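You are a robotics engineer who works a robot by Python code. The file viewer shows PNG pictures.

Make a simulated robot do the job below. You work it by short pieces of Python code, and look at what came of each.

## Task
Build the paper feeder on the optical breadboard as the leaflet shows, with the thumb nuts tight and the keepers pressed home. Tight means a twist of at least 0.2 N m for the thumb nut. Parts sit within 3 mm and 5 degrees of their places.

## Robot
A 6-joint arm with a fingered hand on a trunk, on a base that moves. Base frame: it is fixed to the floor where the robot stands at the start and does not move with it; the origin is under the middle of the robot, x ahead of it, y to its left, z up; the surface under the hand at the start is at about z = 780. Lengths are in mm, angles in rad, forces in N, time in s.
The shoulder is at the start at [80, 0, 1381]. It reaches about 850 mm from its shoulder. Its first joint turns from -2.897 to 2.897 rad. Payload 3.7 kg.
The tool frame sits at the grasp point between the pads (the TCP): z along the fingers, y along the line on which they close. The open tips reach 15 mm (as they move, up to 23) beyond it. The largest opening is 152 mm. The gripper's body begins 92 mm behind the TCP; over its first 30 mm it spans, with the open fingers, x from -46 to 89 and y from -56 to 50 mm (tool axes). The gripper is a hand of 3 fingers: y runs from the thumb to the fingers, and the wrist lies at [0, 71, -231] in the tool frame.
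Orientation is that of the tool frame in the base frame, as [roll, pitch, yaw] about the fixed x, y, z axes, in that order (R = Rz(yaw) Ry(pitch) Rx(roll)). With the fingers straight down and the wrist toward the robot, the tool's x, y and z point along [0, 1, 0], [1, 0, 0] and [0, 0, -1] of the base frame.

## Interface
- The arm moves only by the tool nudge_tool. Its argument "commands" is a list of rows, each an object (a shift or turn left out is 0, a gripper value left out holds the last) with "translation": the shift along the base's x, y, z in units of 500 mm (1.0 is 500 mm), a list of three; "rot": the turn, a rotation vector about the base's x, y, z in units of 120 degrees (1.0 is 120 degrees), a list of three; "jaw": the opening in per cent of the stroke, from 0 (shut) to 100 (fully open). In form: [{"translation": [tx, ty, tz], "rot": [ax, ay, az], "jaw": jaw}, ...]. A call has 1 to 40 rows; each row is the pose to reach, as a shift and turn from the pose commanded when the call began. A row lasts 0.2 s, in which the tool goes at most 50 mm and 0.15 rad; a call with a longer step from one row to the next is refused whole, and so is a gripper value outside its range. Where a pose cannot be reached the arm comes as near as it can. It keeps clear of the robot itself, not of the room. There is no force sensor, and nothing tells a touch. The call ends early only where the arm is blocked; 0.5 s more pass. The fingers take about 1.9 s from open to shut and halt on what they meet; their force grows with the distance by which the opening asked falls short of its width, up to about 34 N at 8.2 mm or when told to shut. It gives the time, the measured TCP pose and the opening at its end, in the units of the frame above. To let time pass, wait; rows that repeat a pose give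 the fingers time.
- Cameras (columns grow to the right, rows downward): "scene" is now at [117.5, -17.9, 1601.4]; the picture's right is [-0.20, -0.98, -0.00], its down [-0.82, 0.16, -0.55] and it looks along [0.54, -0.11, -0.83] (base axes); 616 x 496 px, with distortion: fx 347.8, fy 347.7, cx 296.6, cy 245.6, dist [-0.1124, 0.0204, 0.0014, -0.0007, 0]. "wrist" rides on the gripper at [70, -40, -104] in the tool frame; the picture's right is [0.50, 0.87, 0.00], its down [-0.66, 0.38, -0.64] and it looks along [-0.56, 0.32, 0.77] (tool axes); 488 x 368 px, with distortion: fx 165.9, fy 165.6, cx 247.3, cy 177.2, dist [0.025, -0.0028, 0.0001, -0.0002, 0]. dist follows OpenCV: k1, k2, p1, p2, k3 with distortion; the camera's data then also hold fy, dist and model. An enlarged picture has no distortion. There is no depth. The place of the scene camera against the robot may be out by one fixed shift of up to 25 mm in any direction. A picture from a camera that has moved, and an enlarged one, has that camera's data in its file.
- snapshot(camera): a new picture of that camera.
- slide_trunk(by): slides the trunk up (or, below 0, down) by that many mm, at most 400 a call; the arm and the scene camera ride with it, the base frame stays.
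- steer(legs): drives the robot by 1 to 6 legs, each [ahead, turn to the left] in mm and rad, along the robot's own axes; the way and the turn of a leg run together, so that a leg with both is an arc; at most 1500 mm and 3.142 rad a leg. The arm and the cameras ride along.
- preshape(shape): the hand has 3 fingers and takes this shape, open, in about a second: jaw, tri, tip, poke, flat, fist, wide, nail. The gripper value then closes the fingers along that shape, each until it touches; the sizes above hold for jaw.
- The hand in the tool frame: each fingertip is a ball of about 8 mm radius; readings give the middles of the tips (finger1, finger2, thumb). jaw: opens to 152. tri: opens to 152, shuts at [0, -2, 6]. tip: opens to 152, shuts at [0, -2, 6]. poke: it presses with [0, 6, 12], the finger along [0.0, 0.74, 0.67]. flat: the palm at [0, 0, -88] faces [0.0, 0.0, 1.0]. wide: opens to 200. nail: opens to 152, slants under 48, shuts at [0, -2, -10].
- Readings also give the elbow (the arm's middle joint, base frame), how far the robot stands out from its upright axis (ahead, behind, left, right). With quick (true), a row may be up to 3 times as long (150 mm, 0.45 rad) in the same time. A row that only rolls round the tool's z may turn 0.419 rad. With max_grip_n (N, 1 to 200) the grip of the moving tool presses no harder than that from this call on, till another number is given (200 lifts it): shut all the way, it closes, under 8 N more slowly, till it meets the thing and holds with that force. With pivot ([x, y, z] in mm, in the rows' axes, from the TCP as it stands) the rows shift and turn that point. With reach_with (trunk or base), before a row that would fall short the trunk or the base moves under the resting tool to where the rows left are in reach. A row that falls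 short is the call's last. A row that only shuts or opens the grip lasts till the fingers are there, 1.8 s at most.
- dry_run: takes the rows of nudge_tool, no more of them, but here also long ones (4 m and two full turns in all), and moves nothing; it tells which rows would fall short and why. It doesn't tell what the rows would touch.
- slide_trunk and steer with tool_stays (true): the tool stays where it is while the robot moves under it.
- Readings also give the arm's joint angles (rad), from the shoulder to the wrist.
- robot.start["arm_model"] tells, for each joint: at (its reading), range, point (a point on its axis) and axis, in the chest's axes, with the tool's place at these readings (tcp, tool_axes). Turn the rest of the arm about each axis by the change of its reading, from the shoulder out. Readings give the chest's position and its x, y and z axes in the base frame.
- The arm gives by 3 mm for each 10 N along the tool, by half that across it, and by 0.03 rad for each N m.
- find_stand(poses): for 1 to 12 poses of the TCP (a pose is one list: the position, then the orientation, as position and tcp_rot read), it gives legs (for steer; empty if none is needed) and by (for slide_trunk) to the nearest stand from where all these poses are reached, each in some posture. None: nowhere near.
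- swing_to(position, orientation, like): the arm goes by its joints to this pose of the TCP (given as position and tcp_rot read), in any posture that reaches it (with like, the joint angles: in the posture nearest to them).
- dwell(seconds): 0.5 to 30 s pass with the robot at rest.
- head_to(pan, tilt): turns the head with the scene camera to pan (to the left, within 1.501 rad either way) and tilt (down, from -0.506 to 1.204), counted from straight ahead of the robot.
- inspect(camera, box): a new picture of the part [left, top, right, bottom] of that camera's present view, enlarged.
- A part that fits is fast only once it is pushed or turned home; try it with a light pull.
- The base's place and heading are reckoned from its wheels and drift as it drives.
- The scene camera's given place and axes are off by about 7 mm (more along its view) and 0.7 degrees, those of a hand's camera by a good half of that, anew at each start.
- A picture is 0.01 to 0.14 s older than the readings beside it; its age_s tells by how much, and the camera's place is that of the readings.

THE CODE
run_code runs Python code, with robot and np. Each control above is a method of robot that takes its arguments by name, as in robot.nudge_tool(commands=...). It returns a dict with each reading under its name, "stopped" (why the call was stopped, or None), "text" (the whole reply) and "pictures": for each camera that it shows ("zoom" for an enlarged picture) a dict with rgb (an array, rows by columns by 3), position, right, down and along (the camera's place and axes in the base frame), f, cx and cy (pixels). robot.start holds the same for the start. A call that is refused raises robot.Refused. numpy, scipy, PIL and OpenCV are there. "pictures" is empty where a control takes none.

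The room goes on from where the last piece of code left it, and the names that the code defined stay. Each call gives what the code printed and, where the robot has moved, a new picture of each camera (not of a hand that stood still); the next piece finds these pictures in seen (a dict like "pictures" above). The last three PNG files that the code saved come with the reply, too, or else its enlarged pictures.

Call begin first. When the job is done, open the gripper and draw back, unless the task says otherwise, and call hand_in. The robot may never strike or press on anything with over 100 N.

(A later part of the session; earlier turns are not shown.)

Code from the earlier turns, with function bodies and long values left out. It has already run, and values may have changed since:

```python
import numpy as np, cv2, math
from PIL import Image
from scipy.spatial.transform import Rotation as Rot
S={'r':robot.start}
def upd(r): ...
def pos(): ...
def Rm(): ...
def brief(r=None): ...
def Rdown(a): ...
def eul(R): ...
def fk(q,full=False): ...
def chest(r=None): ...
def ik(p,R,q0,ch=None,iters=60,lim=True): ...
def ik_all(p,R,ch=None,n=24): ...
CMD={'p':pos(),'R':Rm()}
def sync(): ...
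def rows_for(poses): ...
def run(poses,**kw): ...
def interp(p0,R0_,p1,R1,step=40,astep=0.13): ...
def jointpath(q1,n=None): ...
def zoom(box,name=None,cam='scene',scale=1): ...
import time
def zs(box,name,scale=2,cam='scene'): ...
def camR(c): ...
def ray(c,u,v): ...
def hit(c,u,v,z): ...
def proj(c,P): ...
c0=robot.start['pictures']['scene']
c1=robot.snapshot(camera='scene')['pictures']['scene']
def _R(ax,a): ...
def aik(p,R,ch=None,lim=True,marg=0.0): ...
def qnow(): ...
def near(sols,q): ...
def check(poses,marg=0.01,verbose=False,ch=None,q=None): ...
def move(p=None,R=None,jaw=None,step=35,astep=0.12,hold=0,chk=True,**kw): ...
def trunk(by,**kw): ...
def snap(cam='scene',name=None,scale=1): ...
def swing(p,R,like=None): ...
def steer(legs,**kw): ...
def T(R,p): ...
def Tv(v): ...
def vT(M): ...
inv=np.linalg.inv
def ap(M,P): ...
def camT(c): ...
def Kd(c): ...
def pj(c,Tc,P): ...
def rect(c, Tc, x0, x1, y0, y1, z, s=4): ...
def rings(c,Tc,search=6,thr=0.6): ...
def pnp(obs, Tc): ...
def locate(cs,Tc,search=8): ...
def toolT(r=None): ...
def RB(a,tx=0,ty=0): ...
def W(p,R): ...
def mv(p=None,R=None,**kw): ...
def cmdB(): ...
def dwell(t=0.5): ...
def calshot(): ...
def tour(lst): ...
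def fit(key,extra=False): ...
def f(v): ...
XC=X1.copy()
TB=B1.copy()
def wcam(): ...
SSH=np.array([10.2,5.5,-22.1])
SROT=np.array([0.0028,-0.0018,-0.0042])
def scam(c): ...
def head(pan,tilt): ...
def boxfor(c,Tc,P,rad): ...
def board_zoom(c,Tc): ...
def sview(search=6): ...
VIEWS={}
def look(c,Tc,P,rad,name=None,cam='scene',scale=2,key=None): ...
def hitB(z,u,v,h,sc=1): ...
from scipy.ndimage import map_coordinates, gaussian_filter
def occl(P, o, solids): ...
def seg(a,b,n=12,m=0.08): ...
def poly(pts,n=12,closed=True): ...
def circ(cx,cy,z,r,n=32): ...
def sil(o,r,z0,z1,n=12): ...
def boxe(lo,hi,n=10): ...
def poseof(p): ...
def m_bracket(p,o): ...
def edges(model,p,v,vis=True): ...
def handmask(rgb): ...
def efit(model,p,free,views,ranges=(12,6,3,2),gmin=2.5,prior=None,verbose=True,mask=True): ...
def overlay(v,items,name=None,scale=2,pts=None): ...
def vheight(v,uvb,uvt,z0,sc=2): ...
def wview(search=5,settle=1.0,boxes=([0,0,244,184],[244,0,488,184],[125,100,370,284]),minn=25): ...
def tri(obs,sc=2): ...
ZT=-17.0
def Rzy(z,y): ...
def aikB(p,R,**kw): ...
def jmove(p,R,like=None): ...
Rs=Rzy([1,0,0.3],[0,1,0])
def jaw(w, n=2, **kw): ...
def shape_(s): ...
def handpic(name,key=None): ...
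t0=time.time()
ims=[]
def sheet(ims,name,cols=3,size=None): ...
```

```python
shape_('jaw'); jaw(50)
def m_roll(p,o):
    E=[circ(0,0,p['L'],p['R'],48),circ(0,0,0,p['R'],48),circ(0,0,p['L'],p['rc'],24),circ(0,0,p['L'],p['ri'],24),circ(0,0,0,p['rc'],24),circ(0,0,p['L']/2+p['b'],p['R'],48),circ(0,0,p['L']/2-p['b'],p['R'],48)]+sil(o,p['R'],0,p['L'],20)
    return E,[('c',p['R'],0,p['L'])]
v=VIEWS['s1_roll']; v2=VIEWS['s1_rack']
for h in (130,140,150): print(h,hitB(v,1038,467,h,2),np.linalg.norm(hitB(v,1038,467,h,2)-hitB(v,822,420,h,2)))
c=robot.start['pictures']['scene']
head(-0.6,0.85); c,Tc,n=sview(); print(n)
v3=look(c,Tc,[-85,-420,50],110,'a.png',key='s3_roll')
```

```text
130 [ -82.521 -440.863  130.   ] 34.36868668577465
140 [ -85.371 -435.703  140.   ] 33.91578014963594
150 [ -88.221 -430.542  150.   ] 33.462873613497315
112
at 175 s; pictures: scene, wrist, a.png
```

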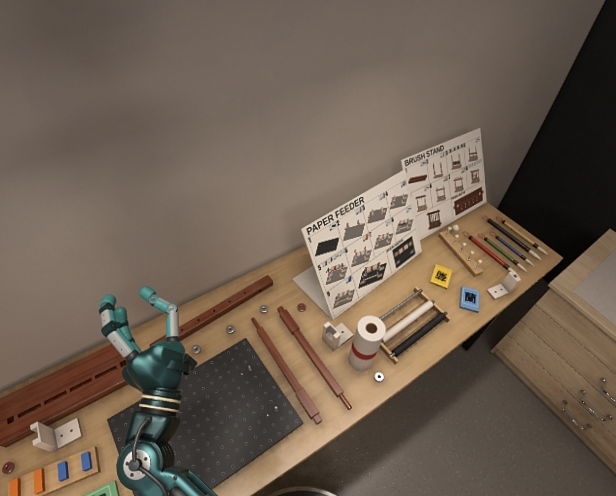

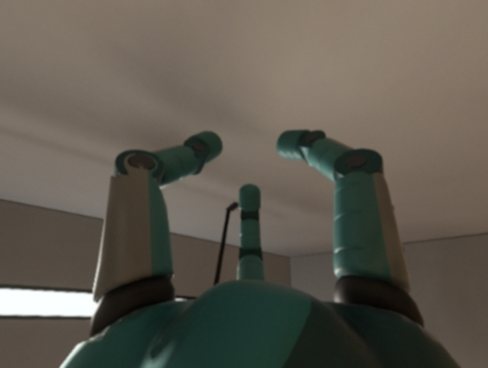

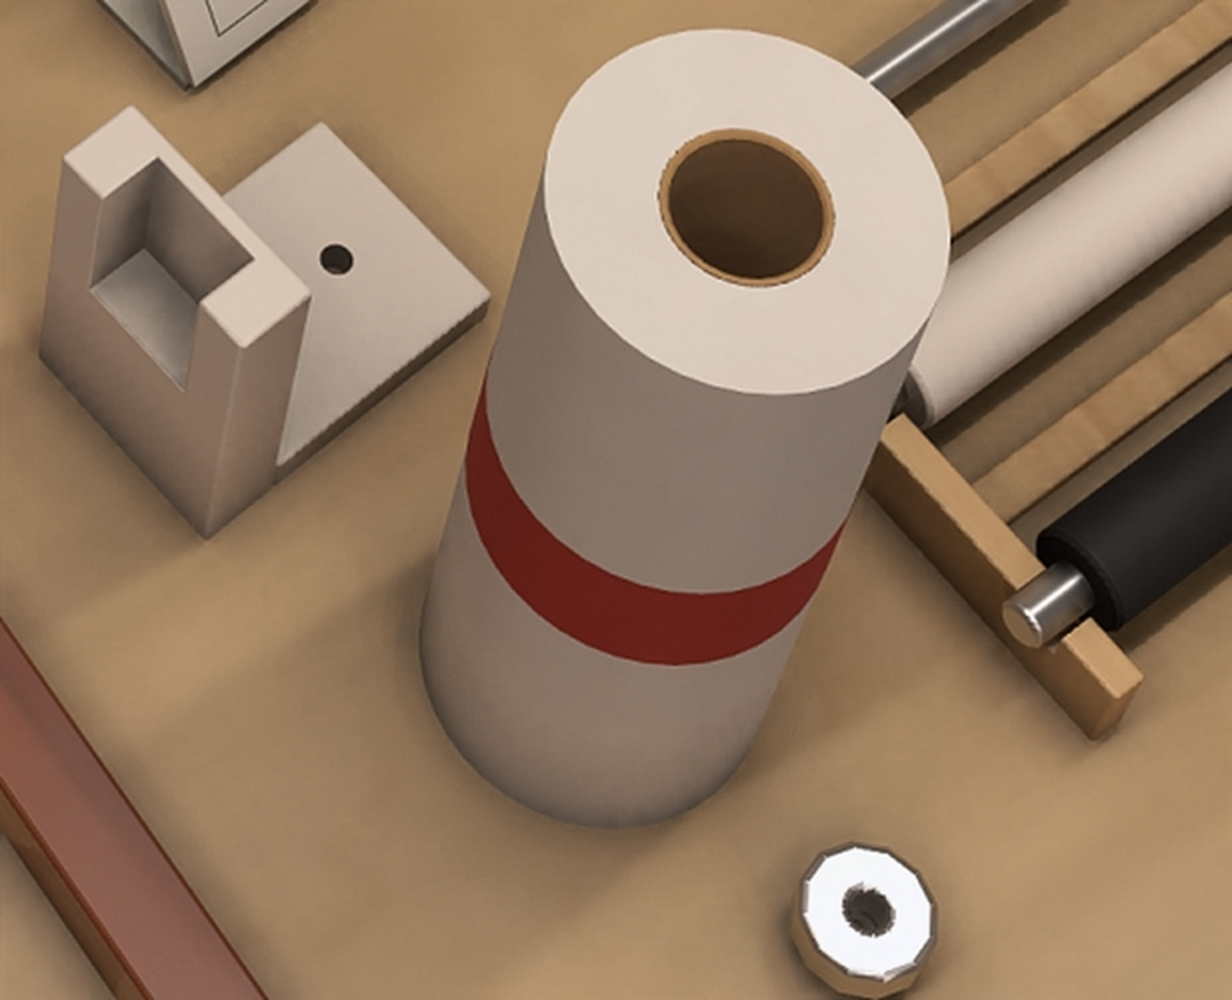

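```python
print(hitB(v3,598,655,ZT,2),[hitB(v3,747,207,h,2) for h in (150,160,170)])
P=hitB(v3,747,207,158,2)
roll=dict(x=P[0],y=P[1],z=ZT,L=175,R=33,rc=14.3,ri=12.7,b=12.5)
roll=efit(m_roll,roll,['x','y','L','R','rc','ri','b'],[v3,VIEWS['s1_roll']],ranges=(14,7,3,1.5))
overlay(v3,[(m_roll,roll)],'a.png')
v=VIEWS['s1_rack']
for n_,uv in dict(shaftR=(860,192),shaftM=(365,478),whiteR=(1005,338),blackR=(1158,492),blackL=(440,930),blackBodyL=(487,897)).items(): print(n_,hitB(v,*uv,ZT+22,2))
print(vheight(v,(1160,608),(1187,575),ZT))
def m_flange(p,o):
    z1=p['h1']; z2=z1+p['t']; z3=z2+p['h2']
    E=[circ(0,0,z2,p['R'],48),circ(0,0,z1,p['R'],48),circ(0,0,z3,p['r2'],24),circ(0,0,z2,p['r2'],24),circ(0,0,z3,p['rb'],20),circ(0,0,0,p['r1'],24),circ(0,0,z1,p['r1'],24),circ(0,0,0,p['rb'],20)]+sil(o,p['r2'],z2,z3,5)+sil(o,p['r1'],0,z1,5)
    return E,[('c',p['R'],z1,z2),('c',p['r2'],z2,z3),('c',p['r1'],0,z1)]
v=VIEWS['s2_short']
print(hitB(v,1034,735,ZT+18,2),hitB(v,1026,712,ZT+30,2),hitB(v,330,265,ZT+18,2),hitB(v,314,240,ZT+30,2))
```

```text
[ -92.423 -425.477  -17.   ] [array([ -88.433, -430.448,  150.   ]), array([ -91.367, -425.416,  160.   ]), array([ -94.3  , -420.385,  170.   ])]
fit n [205, 182] med 0.23 x=-91.94(0.05) y=-423.94(0.08) L=179.88(0.17) R=32.96(0.02) rc=14.35(0.04) ri=14.35(0.04) b=14.87(0.11)
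shaftR [ -41.17  -719.676    5.   ]
shaftM [ -41.335 -548.261    5.   ]
whiteR [ -91.509 -719.709    5.   ]
blackR [-141.627 -719.753    5.   ]
blackL [-138.708 -485.97     5.   ]
blackBodyL [-138.103 -500.883    5.   ]
(array([-160.54 , -711.525,  -17.   ]), np.float64(17.59485063255376))
[-121.08   308.487    1.   ] [-119.758  309.579   13.   ] [-99.629 543.235   1.   ] [-98.617 544.94   13.   ]
at 175 s; pictures: a.png
```

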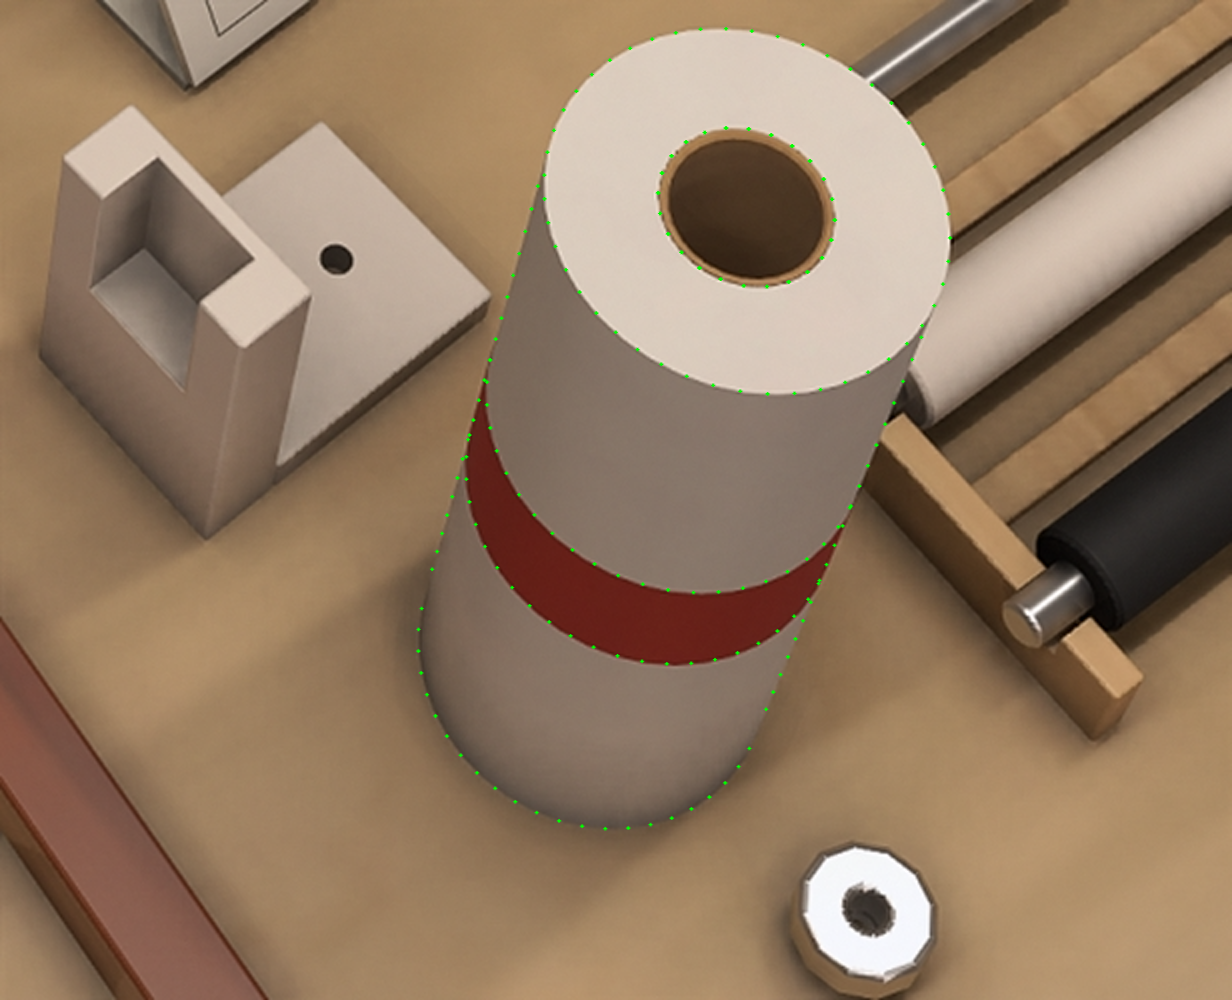

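```python
TT=T(Rs,[100,0,400.])
def hitplane(v,uv,M,axis,val,sc=2):
    o=v['T'][:3,3]; d=hitB(v,uv[0],uv[1],o[2]-100,sc)-o; Mi=inv(M); o2=ap(Mi,o); d2=Mi[:3,:3]@d
    return o2+d2*(val-o2[axis])/d2[axis]
print(ap(inv(TT),VIEWS['h_jaw20']['T'][:3,3]))
for k,pts in (('h_jaw20',[(771,356),(888,491)]),('h_jaw50',[(824,367),(935,503)])):
    print(k,[hitplane(VIEWS[k],uv,TT,0,-9) for uv in pts])
v=VIEWS['h_jaw20']
print([np.round(hitplane(v,uv,TT,0,0),1) for uv in [(838,760),(792,740),(884,765),(666,275),(725,233),(800,312),(722,372),(722,290),(935,492),(893,860),(355,830),(620,718)]])
c,Tc,n=sview(); v=look(c,Tc,[100,-650,100],400,'a.png',key='s3_leaf')
```

```text
[-574.4      1.829 -234.588]
h_jaw20 [array([ -9.   , -30.321, -12.887]), array([ -9.   , -52.081, -41.05 ])]
h_jaw50 [array([ -9.   , -40.643, -15.306]), array([ -9.   , -61.036, -43.582])]
[array([  0. , -41.2, -91.6]), array([  0. , -32.6, -87.7]), array([  0. , -49.9, -92.7]), array([  0. , -10.2,   8.4]), array([  0. , -22.3,  17.5]), array([  0. , -36.9,   0. ]), array([ -0. , -21. , -12.7]), array([  0. , -21.4,   5. ]), array([  0. , -62.1, -38.3]), array([   0. ,  -50.8, -110.8]), array([   0. ,   49.9, -104.1]), array([  0.,  -0., -83.])]
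at 175 s; pictures: a.png
```

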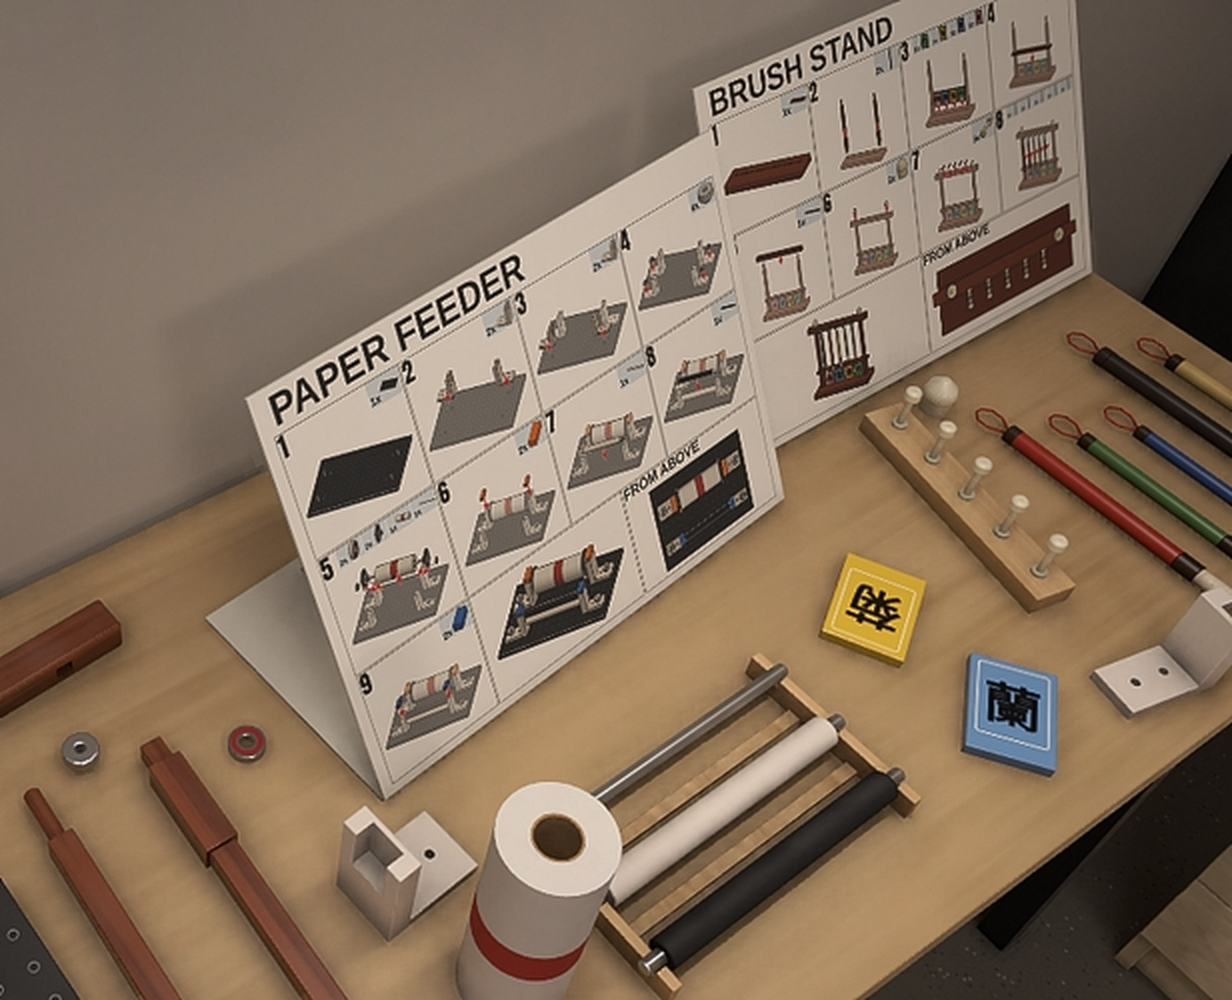

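```python
v=VIEWS['s3_leaf']
LA=hitB(v,385,798,ZT,2); LB=hitB(v,783,497,ZT,2); LC=hitB(v,206,621,ZT,2); print(LA,LB,LC)
e=(LB-LA)/np.linalg.norm(LB-LA); M=T(np.c_[e,np.cross([0,0,1],e),[0,0,1]],LA)
LTOP=ap(M,hitplane(v,(246,397),M,0,0)); print('top',LTOP)
print('shortR',hitB(v,1135,682,ZT+10,2),hitB(v,1163,671,ZT+10,2),'bearing',hitB(v,246,741,ZT+8,2),'nut',hitB(v,80,748,ZT+14,2), 'nut4',hitB(VIEWS['s3_roll'],868,910,ZT+14,2))
FAZ=np.radians([30,150,-90])  # finger1,finger2,thumb in tool xy
def finger_chain(r,nail=False):
    tip=np.array([r,-10. if nail else 6.]); ang=np.radians(72 if nail else np.interp(r,[8,18,31,60,84],[36,33,27,15,0]))
    dip=tip+22.8*np.array([np.sin(ang),-np.cos(ang)]); b=np.array([38.,-91.]); L1,L2=52.,35.6
    d=dip-b; D=min(np.linalg.norm(d),L1+L2-0.01); a=np.arccos((L1*L1+D*D-L2*L2)/(2*L1*D)); t=np.arctan2(d[0],d[1])+a
    return [b,b+L1*np.array([np.sin(t),np.cos(t)]),dip,tip]
print(finger_chain(18),finger_chain(31))
def hand_spheres(w,nail=False,body=True):
    out=[]; rs=np.broadcast_to(np.array(w,float)/2+8,(3,))
    for k,(az,r) in enumerate(zip(FAZ,rs)):
        ch=finger_chain(r,nail); P=[np.array([c[0]*np.cos(az),c[0]*np.sin(az),c[1]]) for c in ch]
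        for i,(ra,rb) in enumerate(((11,10.5),(10.5,9.5),(9.5,8.5))):
            for t in np.linspace(0,1,7): out.append(np.r_[P[i]+(P[i+1]-P[i])*t,ra+(rb-ra)*t,k])
    if body:
        for zc in (-103,-120):
            for a in np.arange(0,360,30): out.append([36*np.cos(np.radians(a)),36*np.sin(np.radians(a)),zc,15,3])
        out.append([0,0,-103,15,3])
        for t in (0.6,0.8,1.0): out.append([70*t,-40*t,-110,19,4])
        for t in np.linspace(0,1,5): out.append(np.r_[np.array([0,5,-150])*(1-t)+np.array([0,71,-231])*t,48,3])
    return np.array(out)
def sd_box(P,M,lo,hi):
    Q=ap(inv(M),P); c=(np.array(lo)+hi)/2; h=(np.array(hi)-lo)/2; d=np.abs(Q-c)-h
    return np.linalg.norm(np.maximum(d,0),axis=1)+np.minimum(d.max(1),0)
def sd_cyl(P,M,r,z0,z1):
    Q=ap(inv(M),P); d=np.c_[np.hypot(Q[:,0],Q[:,1])-r,np.abs(Q[:,2]-(z0+z1)/2)-(z1-z0)/2]
    return np.linalg.norm(np.maximum(d,0),axis=1)+np.minimum(d.max(1),0)
up=(LTOP-LA)/np.linalg.norm(LTOP-LA); ML=T(np.c_[e,np.cross(up,e),up],LA)
OBS={'leaf':('b',ML,(0,-2,0),(np.linalg.norm(LB-LA),2,np.linalg.norm(LTOP-LA))),'roll':('c',poseof(roll),33,0,180),'table':('b',np.eye(4),(-205,-1200,-60),(350,600,ZT)),'board':('b',np.eye(4),(-137.5,-200,-17),(137.5,200,0)),'wall':('b',np.eye(4),(350,-2000,-800),(400,2000,2000))}
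def clear(p,R,w,obs=None,nail=False,parts=None):
    hs=hand_spheres(w,nail); 
    if parts is not None: hs=hs[np.isin(hs[:,4],parts)]
    P=ap(T(R,p),hs[:,:3]); out={}
    for k,o in (obs or OBS).items():
        d=(sd_box(P,*o[1:]) if o[0]=='b' else sd_cyl(P,*o[1:]))-hs[:,3]; out[k]=(round(float(d.min()),1),int(hs[d.argmin(),4]))
    return out
TALL=dict(W=49.8,a=19.8,u1=39.1,u2=56.9,t=10,H=83,sw=26.6,sd=13.7,sh=37,r0=3.3,r1=3.2)
tr=dict(TALL,x=-3.2,y=-434.3,z=ZT,yaw=93.3)
tr=efit(m_bracket,tr,['x','y','yaw','sh','H'],[VIEWS['s1_roll'],VIEWS['s3_roll']],ranges=(5,3,2))
g=ap(poseof(tr),[48+5.7,0,83-12+6]); print(g)
for tx,ty in ((0,0),(0,15),(0,20),(-10,15),(-10,20),(0,25),(-20,0),(-30,0)):
    R=RB(93.3,tx,ty); print(tx,ty,R[:,2],clear(g,R,50),aikB(g,R))
```

```text
[  48.872 -440.8    -17.   ] [  75.166 -861.558  -17.   ] [ 236.227 -425.634  -17.   ]
top [ 199.842 -431.365  243.757]
shortR [-185.624 -922.71    -7.   ] [-191.522 -947.086   -7.   ] bearing [ 133.703 -387.72    -9.   ] nut [ 190.426 -291.198   -3.   ] nut4 [-159.813 -427.609   -3.   ]
[array([ 38., -91.]), array([ 52.484, -41.058]), array([ 30.418, -13.122]), array([18.,  6.])] [array([ 38., -91.]), array([ 60.683, -44.208]), array([ 41.351, -14.315]), array([31.,  6.])]
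fit n [236, 238] med 0.46 x=-3.34(0.05) y=-433.64(0.05) yaw=93.05(0.07) sh=36.54(0.21) H=82.08(0.15)
[  -6.204 -380.019   60.   ]
0 0 [ 0.  0. -1.] {'leaf': (75.5, 2), 'roll': (-12.0, 4), 'table': (62.5, 0), 'board': (162.2, 1), 'wall': (294.1, 1)} [array([ 0.72 ,  0.596,  0.   ,  0.62 , -0.679, -0.801, -1.985]), array([0.72 , 0.596, 0.   , 0.62 , 2.463, 0.801, 1.157])]
0 15 [-0.259  0.    -0.966] {'leaf': (74.5, 3), 'roll': (7.2, 4), 'table': (55.6, 1), 'board': (159.6, 1), 'wall': (252.4, 3)} []
0 20 [-0.342  0.    -0.94 ] {'leaf': (66.2, 3), 'roll': (16.7, 4), 'table': (53.4, 1), 'board': (157.9, 1), 'wall': (233.0, 3)} []
-10 15 [-0.255 -0.174 -0.951] {'leaf': (77.9, 2), 'roll': (14.9, 4), 'table': (52.6, 1), 'board': (151.5, 1), 'wall': (256.5, 3)} []
-10 20 [-0.337 -0.174 -0.925] {'leaf': (76.7, 3), 'roll': (24.2, 4), 'table': (50.6, 1), 'board': (148.9, 1), 'wall': (238.4, 3)} []
0 25 [-0.423  0.    -0.906] {'leaf': (58.3, 3), 'roll': (26.6, 4), 'table': (51.4, 1), 'board': (155.5, 1), 'wall': (214.3, 3)} []
-20 0 [ 0.    -0.342 -0.94 ] {'leaf': (80.9, 2), 'roll': (0.0, 4), 'table': (56.7, 1), 'board': (150.2, 1), 'wall': (294.1, 1)} [array([ 0.584,  0.446,  0.   ,  0.736, -1.204, -0.836, -1.525]), array([0.584, 0.446, 0.   , 0.736, 1.937, 0.836, 1.616])]
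-30 0 [ 0.    -0.5   -0.866] {'leaf': (81.3, 1), 'roll': (14.7, 4), 'table': (54.2, 1), 'board': (141.6, 1), 'wall': (294.1, 1)} [array([ 0.518,  0.458,  0.   ,  0.585, -1.521, -0.911, -1.195]), array([0.518, 0.458, 0.   , 0.585, 1.62 , 0.911, 1.947])]
at 175 s; pictures: none, as the robot has not moved
```

```python
def c2v(c):
    M=camT(c).copy(); M[:3,3]+=Rot.from_euler('z',0.15).as_matrix()@SSH; M[:3,:3]=M[:3,:3]@Rot.from_rotvec(SROT).as_matrix(); v=dict(c); v['T']=inv(TB)@M; return v
v0=c2v(c0); v1=c2v(c1); ZF=-798.6
print('left foot',hitB(v0,157,363,ZF),hitB(v0,140,345,ZF),hitB(v0,148,308,ZF),'leg top',hitB(v0,85,308,-60))
print('right foot',hitB(v0,551,349,ZF),hitB(v0,575,335,ZF),hitB(v1,440,348,ZF))
print('table corners',hitB(v0,41,302,ZT),hitB(v0,600,291,ZT),hitB(v1,512,243,ZT),hitB(v0,99,158,ZT),'left desk',hitB(v0,0,405,ZT))
print('cabinet',hitB(v1,466,353,ZF),hitB(v1,590,480,ZF),hitB(v0,577,366,ZF))
print('left shelf',hitB(v0,110,350,ZF),hitB(v0,75,490,ZF))
def baseB():
    x,y,h=S['r']['robot x, y, heading']; c,C=chest(); p=ap(inv(TB),c); return np.array([p[0],p[1],np.degrees(np.arctan2(C[1,0],C[0,0])-vT(TB)[5])])
print(baseB())
Image.fromarray(cv2.resize(c0['rgb'],None,fx=2,fy=2,interpolation=cv2.INTER_CUBIC)).save('a.png')
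```

```text
left foot [-110.632  639.755 -798.6  ] [ -22.608  734.303 -798.6  ] [ 166.302  725.946 -798.6  ] leg top [-167.213  578.123  -60.   ]
right foot [ -179.753 -1231.347  -798.6  ] [ -124.895 -1396.766  -798.6  ] [ -186.451 -1234.313  -798.6  ]
table corners [-165.656  680.446  -17.   ] [-228.083 -833.057  -17.   ] [ -249.808 -1249.216   -17.   ] [383.575 665.852 -17.   ] left desk [-424.265  699.825  -17.   ]
cabinet [ -292.449 -1324.208  -798.6  ] [-1019.829 -1240.292  -798.6  ] [ -274.438 -1332.219  -798.6  ]
left shelf [ -42.513  877.48  -798.6  ] [-617.665  913.444 -798.6  ]
[-426.501   -3.331   -0.971]
at 175 s; pictures: a.png
```

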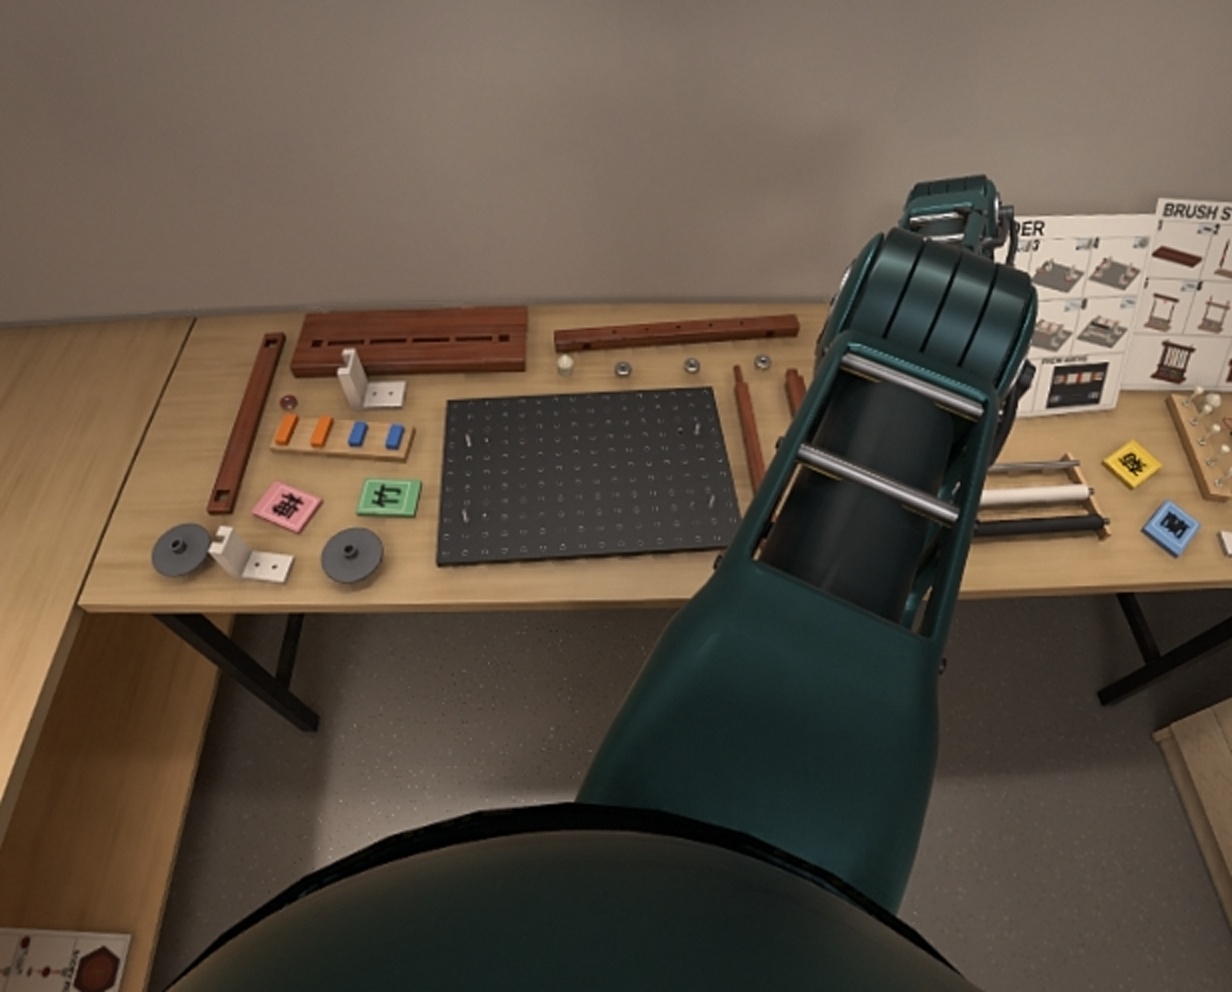

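```python
def wrapd(a): return (a+180)%360-180
def goto(x,y,h,back=None):
    b=baseB(); d=np.array([x,y])-b[:2]; L=np.linalg.norm(d); a=np.degrees(np.arctan2(d[1],d[0]))
    if L<3: legs=[[0,np.radians(wrapd(h-b[2]))]]
    else:
        if back is None: back=abs(a)>100
        if back: a=wrapd(a+180); L=-L
        legs=[[0,np.radians(wrapd(a-b[2]))],[L,0],[0,np.radians(wrapd(h-a))]]
    legs=[l for l in legs if abs(l[0])>1 or abs(l[1])>0.005]
    r=steer(legs); dwell(1.5); sync(); return r
def aim(P,maxtilt=0.9):
    b=baseB(); d=np.array(P[:2])-b[:2]; pan=np.clip(np.radians(wrapd(np.degrees(np.arctan2(d[1],d[0]))-b[2])),-1.45,1.45)
    hz=ap(inv(TB),chest()[0])[2]+215; tilt=np.clip(np.arctan2(hz-(P[2] if len(P)>2 else 0),np.linalg.norm(d)-120),0.3,maxtilt)
    head(pan,tilt)
def flat(M):
    v=vT(M); return T(Rot.from_euler('z',np.arctan2(M[1,0],M[0,0])).as_matrix(),M[:3,3])
def reloc_scene(search=11):
    global TB
    aim([0,0,0]); c=snap('scene'); Tc=scam(c); zz=board_zoom(c,Tc)
    T2,n,e,obs=locate([zz],Tc,search)
    if T2 is None or n<25: print('reloc failed',n); return
    new=TB@Tc@inv(T2); d=vT(inv(TB)@new); print('reloc scene',n,round(e,3),d)
    z0=TB[2,3]; TB=flat(new); TB[2,3]=z0
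    Image.fromarray(rect(zz,T2,-150,150,-212.5,212.5,0,1.5)).save('loc.png')
    print('base',baseB())
def reloc_wrist(**kw):
    global TB
    c,Tc,n=wview(**kw)
    if not n: print('no rings'); return c,Tc,n
    tool=Tc@inv(XC); me=inv(TB)@toolT(); dy=Rot.from_matrix(me[:3,:3]@tool[:3,:3].T).as_rotvec()[2]
    Rn=TB[:3,:3]@Rot.from_euler('z',dy).as_matrix(); TB=T(Rn,pos()-Rn@tool[:3,3]); print('reloc wrist',n,me[:3,3]-tool[:3,3],round(dy,4))
    return c,Tc,n
def carry(a_rel=None,r=400,z=230,az=0):
    b=baseB(); h=np.radians(b[2]); sh=b[:2]+80*np.array([np.cos(h),np.sin(h)]); h2=h+np.radians(az)
    if a_rel is None: a_rel=130 if qnow()[6]<0 else -130
    return np.r_[sh+(r-80)*np.array([np.cos(h2),np.sin(h2)]),z],RB(b[2]+az+a_rel)
jmove(*carry(130,420,230)); brief()
goto(-330,220,10); brief(); print(baseB())
mv(*carry(130,420,230,az=35))
reloc_scene()
```

```text
joint path 21 min z 227.5144688511806
t 179.5 pos [671.5, -123.0, 1028.9] rot [3.14, -0.003, -2.598] w 48.5 stop None q [-0.18, 0.082, 0.0, 2.098, -0.604, -1.751, -2.332]
t 188.4 pos [794.1, 161.7, 1028.8] rot [-3.14, 0.0, -2.402] w 48.5 stop None q [-0.18, 0.086, 0.0, 2.093, -0.604, -1.749, -2.33]
[-337.21   216.626   10.253]
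reloc scene 168 0.011 [-4.345  6.815  0.366  0.001 -0.     0.002]
base [-332.362  210.725   10.112]
at 192 s; pictures: scene, wrist, loc.png
```

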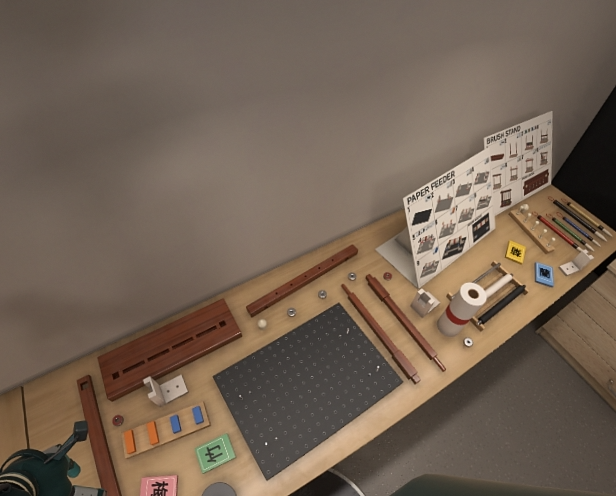

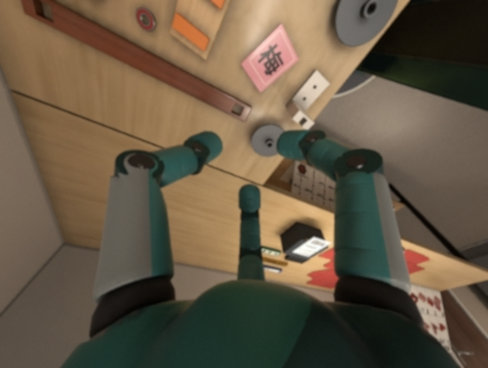

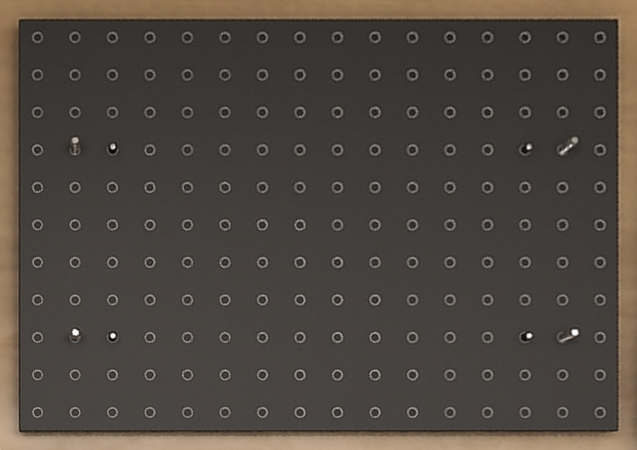

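```python
tl=dict(TALL,x=162.55,y=287.6,z=ZT,yaw=87.7)
def bgrasp(p,depth=13): return ap(poseof(p),[48+5.7,0,p['H']-depth+6])
g=bgrasp(tl); R=RB(tl['yaw']); print(g,aikB(g,R),aikB(g+[0,0,60],R),clear(g,R,66))
mv([60,330,170],RB(110),jaw=100*66/152)
mv(g+[0,0,45],R)
c,Tc,n=reloc_wrist()
v=look(c,Tc,ap(poseof(tl),[25,0,40]),65,None,'wrist')
t2=efit(m_bracket,tl,['x','y','yaw'],[v],ranges=(8,4,2))
overlay(v,[(m_bracket,t2)],'a.png'); brief(); print(S['r']['fingertips'])
```

```text
[164.705 341.257  59.   ] [array([-0.241,  0.654,  0.   ,  0.501, -0.615, -1.522, -0.964])] [array([-0.241,  0.525,  0.   ,  0.99 , -0.636, -1.815, -1.175])] {'leaf': (701.3, 2), 'roll': (699.2, 4), 'table': (61.5, 0), 'board': (107.8, 2), 'wall': (116.7, 1)}
no rings
fit n [100] med 0.37 x=161.65(0.06) y=286.89(0.08) yaw=87.94(0.09)
t 196.5 pos [881.6, 210.6, 904.6] rot [3.14, 0.0, 2.972] w 64.6 stop None q [-0.246, 0.534, 0.0, 0.922, -0.627, -1.768, -1.138]
[[36.3, 21.0, 5.5], [-35.4, 20.2, 6.1], [-0.6, -41.6, 5.9]]
at 196 s; pictures: scene, wrist, a.png
```

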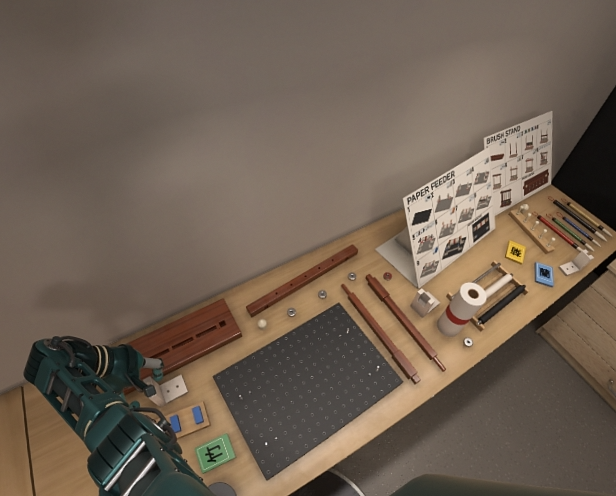

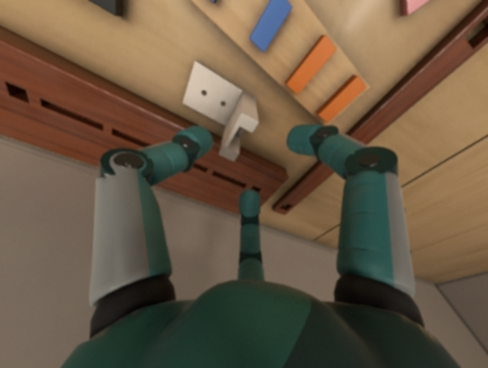

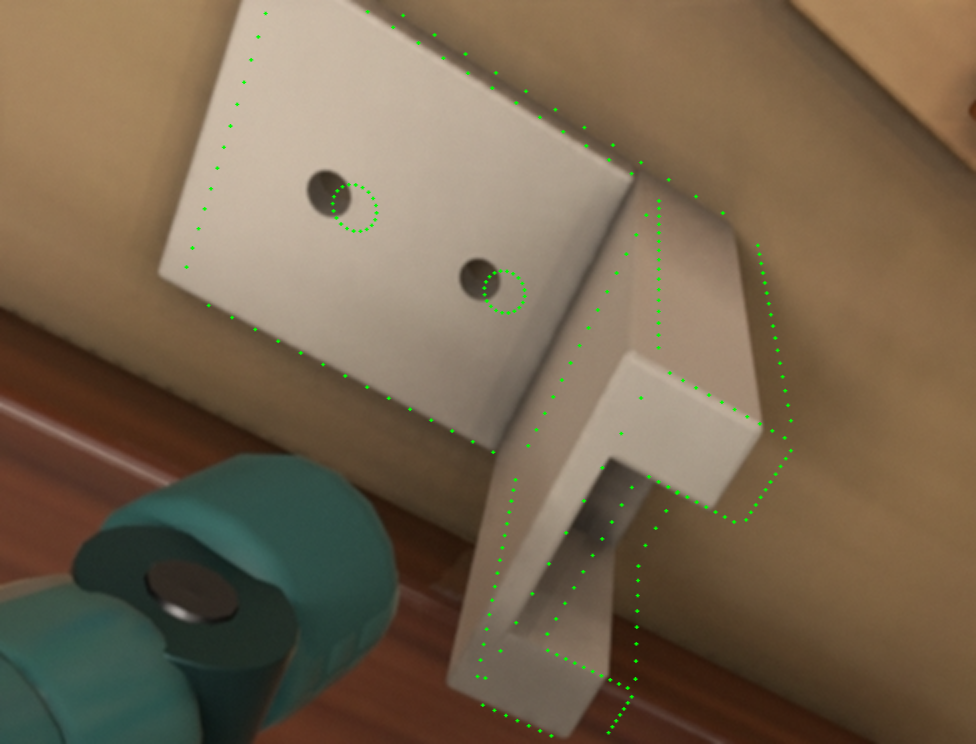

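```python
def coarse(model,p,views,rng=9,step=0.75,keys=('x','y'),sig=2.0):
    gs=np.arange(-rng,rng+1e-6,step); sc=np.zeros((len(gs),len(gs)))
    for v in views:
        im=gaussian_filter(v['rgb'].astype(np.float32),(sig,sig,0)); gy,gx=np.gradient(im,axis=(0,1)); mk=handmask(v['rgb']); gx[mk]=0; gy[mk]=0
        uv,nn,ok=edges(model,p,v); J=[]
        for k in keys:
            q=dict(p); q[k]+=1; J.append((edges(model,q,v,False)-uv)[ok])
        uv=uv[ok]; nn=nn[ok]; H,Wd=mk.shape
        for i,a in enumerate(gs):
            u=uv[None]+a*J[0][None]+gs[:,None,None]*J[1][None]
            ins=(u[...,0]>0)&(u[...,0]<Wd-1)&(u[...,1]>0)&(u[...,1]<H-1)
            x=np.clip(np.round(u[...,0]).astype(int),0,Wd-1); y=np.clip(np.round(u[...,1]).astype(int),0,H-1)
            g=np.linalg.norm(gx[y,x]*nn[None,:,0,None]+gy[y,x]*nn[None,:,1,None],axis=2)
            sc[i]+=(np.sqrt(np.minimum(g,20))*ins).sum(1)
    i,j=np.unravel_index(sc.argmax(),sc.shape); q=dict(p); q[keys[0]]+=gs[i]; q[keys[1]]+=gs[j]
    return q
def fitp(model,p,free,views,rng=9,ranges=(6,3,2),**kw):
    return efit(model,coarse(model,p,views,rng),free,views,ranges=ranges,**kw)
t2=fitp(m_bracket,tl,['x','y','z','yaw'],[v])
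_=overlay(v,[(m_bracket,t2)],'a.png')
```

```text
fit n [234] med 0.38 x=161.91(0.05) y=283.09(0.03) z=-18.62(0.11) yaw=87.66(0.06)
at 196 s; pictures: a.png
```

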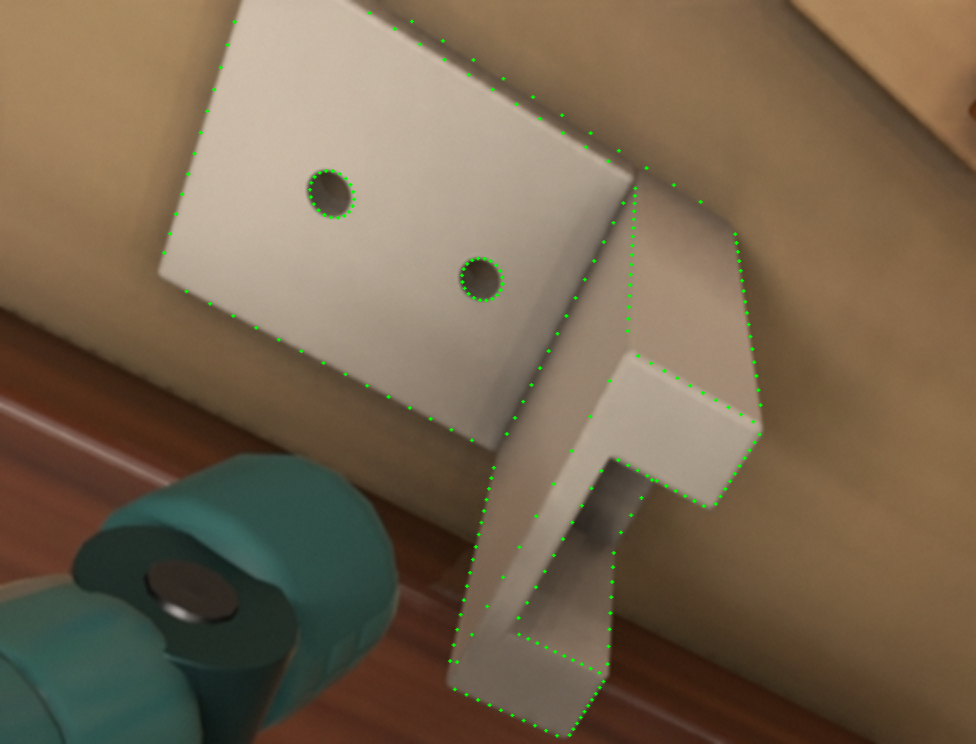

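```python
def toolB(): return inv(TB)@toolT()
def fix(p,R,n=2,tol=0.5,settle=0.6):
    # bring the measured pose to p,R (board frame), re-basing the remembered command
    for i in range(n):
        dwell(settle); M=toolB(); e=np.array(p)-M[:3,3]; er=Rot.from_matrix(R@M[:3,:3].T).as_rotvec()
        if np.linalg.norm(e)<tol and np.linalg.norm(er)<0.004: break
        CMD['p']=pos(); CMD['R']=Rm(); mv(p,R,chk=False)
    CMD['p'],CMD['R']=W(np.array(p,float),R)
    return e,er
def tips():
    f=np.array(S['r']['fingertips']); return 'w %.1f r %s z %s'%(S['r']['width'],np.round(np.hypot(f[:,0],f[:,1]),1),f[:,2])
g=bgrasp(t2)+[0,0,1]; R=RB(t2['yaw'])
mv(g+[0,0,25],R); print(fix(g+[0,0,25],R))
mv(g,R,step=10); print(fix(g,R))
jaw(38); print(tips())
run([(CMD['p'],CMD['R'],0)]*4,max_grip_n=6); print(tips()); dwell(0.5); print(tips())
c,Tc,n=wview(settle=0.5); v=look(c,Tc,ap(poseof(t2),[25,0,40]),70,None,'wrist')
t3=fitp(m_bracket,t2,['x','y','z','yaw','rx','ry'],[v],rng=4)
_=overlay(v,[(m_bracket,t3)],'a.png'); print(S['r']['text'])
```

```text
(array([0.357, 0.954, 1.717]), array([-0.002,  0.   , -0.002]))
(array([ 0.394, -0.856,  0.117]), array([ 0.   , -0.003, -0.001]))
w 37.7 r [29.1 28.7 27.8] z [7.1 6.9 7.1]
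w 23.2 r [14.  12.8 23.3] z [4.6 4.  5.7]
w 22.7 r [14.  10.2 23.3] z [4.6 2.8 5.7]
Traceback (most recent call last):
  File "code40", line 19, in <module>
    t3=fitp(m_bracket,t2,['x','y','z','yaw','rx','ry'],[v],rng=4)
  File "code39", line 19, in fitp
    return efit(model,coarse(model,p,views,rng),free,views,ranges=ranges,**kw)
  File "code25", line 78, in efit
    s=least_squares(f,[p[k] for k in free],loss='cauchy',f_scale=max(0.4,rg/5),diff_step=None,max_nfev=25)
                       ~^^^
KeyError: 'rx'
at 206 s; pictures: scene, wrist, 384_zoom.png
```

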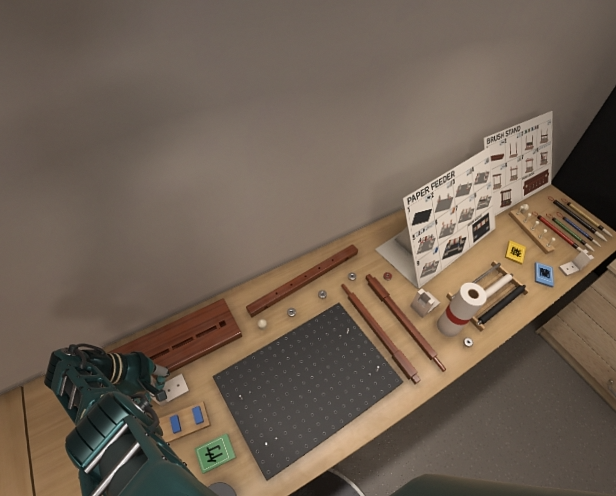

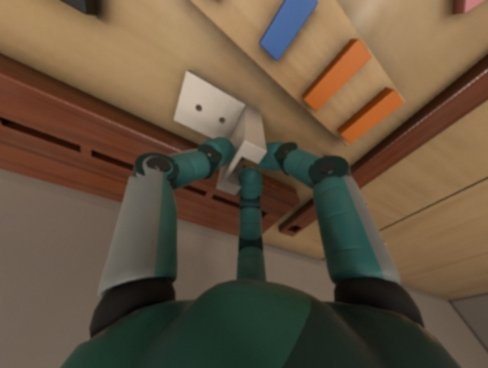

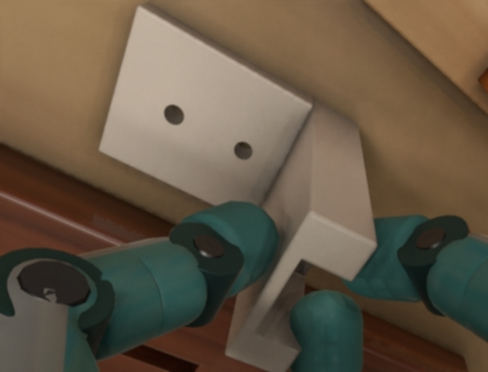

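```python
print(S['r']['text'])
t2.update(rx=0,ry=0)
t3=fitp(m_bracket,t2,['x','y','z','yaw','rx','ry'],[v],rng=4)
print(ap(inv(poseof(t3))@toolB(),np.array(S['r']['fingertips'])))
_=overlay(v,[(m_bracket,t3)],'a.png')
```

```text
time_s: 206.3
position: [883.4, 204.1, 856.3]
tcp_rot: [-3.141, -0.003, 2.971]
width: 22.7
shape: jaw
fingertips: [[12.2, 6.9, 4.6], [-8.9, 4.9, 2.8], [0.4, -23.3, 5.7]]
joint angles: [-0.232, 0.639, 0.0, 0.525, -0.62, -1.522, -0.979]
elbow: [678.3, 211.6, 1222.1]
trunk travel left (down, up): [-836.0, 4.0]
robot x, y, heading: [376.9, 144.2, 0.044]
stands out: [578.0, 268.0, 304.0, 304.0]
chest position: [373.9, 144.7, 1475.3]
chest axes: [[0.999, 0.0453, 0.0], [-0.0453, 0.999, 0.0], [0.0, 0.0, 1.0]]
head pan, tilt: [-0.75, 0.901]
fit n [188] med 0.3 x=164.27(0.06) y=280.62(0.07) z=-18.27(0.13) yaw=88.57(0.12) rx=0.32(0.08) ry=-0.43(0.06)
[[63.443 13.815 70.816]
 [61.151 -7.249 72.689]
 [33.067  2.454 69.99 ]]
at 206 s; pictures: a.png
```

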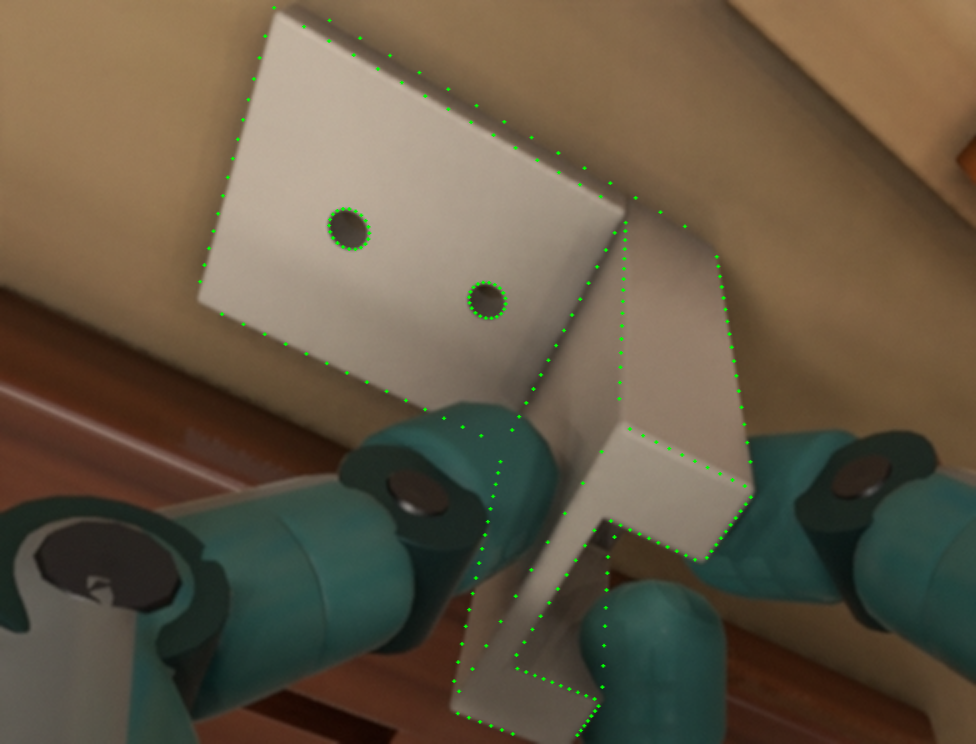

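```python
jaw(60); print(tips())
c,Tc,n=wview(settle=0.5); v=look(c,Tc,ap(poseof(t2),[25,0,40]),70,None,'wrist')
t3=fitp(m_bracket,dict(t3,rx=0,ry=0),['x','y','z','yaw'],[v],rng=4)
def bgrasp(p,h): return ap(poseof(p),[48+5.1,0,h+6])
g=bgrasp(t3,36); R=RB(t3['yaw']); print(g,aikB(g,R))
```

```text
w 61.0 r [38.8 39.4 39.2] z [6.  6.3 6. ]
fit n [225] med 0.32 x=163.58(0.05) y=279.83(0.03) z=-18.42(0.08) yaw=87.17(0.06)
[166.206 332.862  23.577] []
at 208 s; pictures: scene, wrist, 389_zoom.png
```

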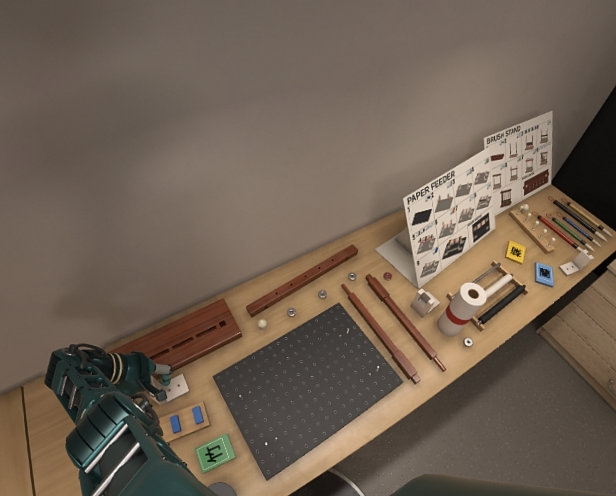

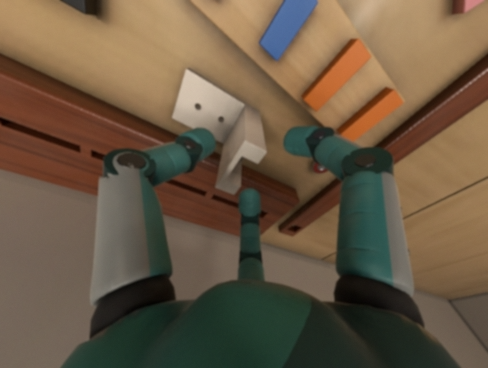

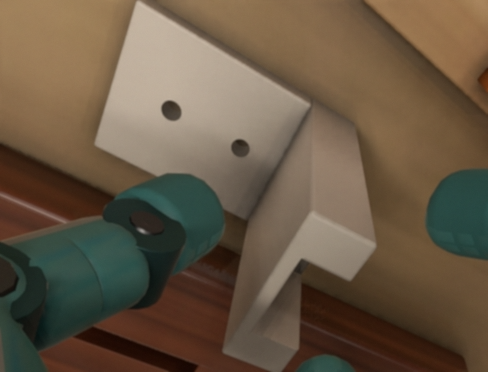

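```python
def trunk_to(h,stay=False):
    # h: chest height above the board
    cur=chest()[0][2]-TB[2,3]; by=h-cur
    if abs(by)<3: return
    r=upd(robot.slide_trunk(by=float(by),**({'tool_stays':True} if stay else {}))); dwell(1); sync()
    if r['stopped']: print(r['text'])
mv([g[0],g[1],160],R); trunk_to(615); print(cmdB()[0],aikB(g,R))
mv([g[0],g[1],90],R); fix([g[0],g[1],90],R)
c,Tc,n=wview(settle=0.5); v=look(c,Tc,ap(poseof(t3),[25,0,40]),70,None,'wrist')
t3=fitp(m_bracket,t3,['x','y','z','yaw'],[v],rng=5)
g=bgrasp(t3,37); R=RB(t3['yaw'])
mv(g+[0,0,15],R,step=15); fix(g+[0,0,15],R); mv(g,R,step=10); print(fix(g,R))
for w in (40,32,27,22,18): jaw(w,max_grip_n=200); dwell(0.5); print(w,tips())
c,Tc,n=wview(settle=0.5); v=look(c,Tc,ap(poseof(t3),[25,0,40]),70,None,'wrist')
t4=fitp(m_bracket,t3,['x','y','z','yaw','rx','ry'],[v],rng=4)
print(ap(inv(poseof(t4))@toolB(),np.array(S['r']['fingertips'])))
_=overlay(v,[(m_bracket,t4)],'a.png')
```

```text
[166.167 331.166  98.066] [array([-0.224,  0.562,  0.   ,  0.787, -0.621, -1.675, -1.083])]
fit n [236] med 0.27 x=164.45(0.05) y=278.73(0.03) z=-19.39(0.09) yaw=87.25(0.06)
(array([ 0.563,  0.367, -0.254]), array([-0.001, -0.002, -0.002]))
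40 w 40.8 r [27.8 28.1 27.7] z [5.7 4.9 5.7]
32 w 32.5 r [23.4 22.2 23.4] z [6.  5.8 5.2]
27 w 29.2 r [19.9 17.5 22.6] z [5.2 4.5 6.5]
22 w 27.2 r [ 9.9 10.  23.6] z [0.7 1.5 5.9]
18 w 27.7 r [ 9.9 10.  22.3] z [0.7 1.5 5.5]
fit n [180] med 0.31 x=163.20(0.07) y=274.99(0.07) z=-16.95(0.10) yaw=87.35(0.10) rx=0.31(0.11) ry=0.13(0.08)
[[ 63.768   6.486  41.294]
 [ 63.371 -10.323  40.699]
 [ 35.896  -1.272  36.424]]
at 230 s; pictures: scene, wrist, a.png
```

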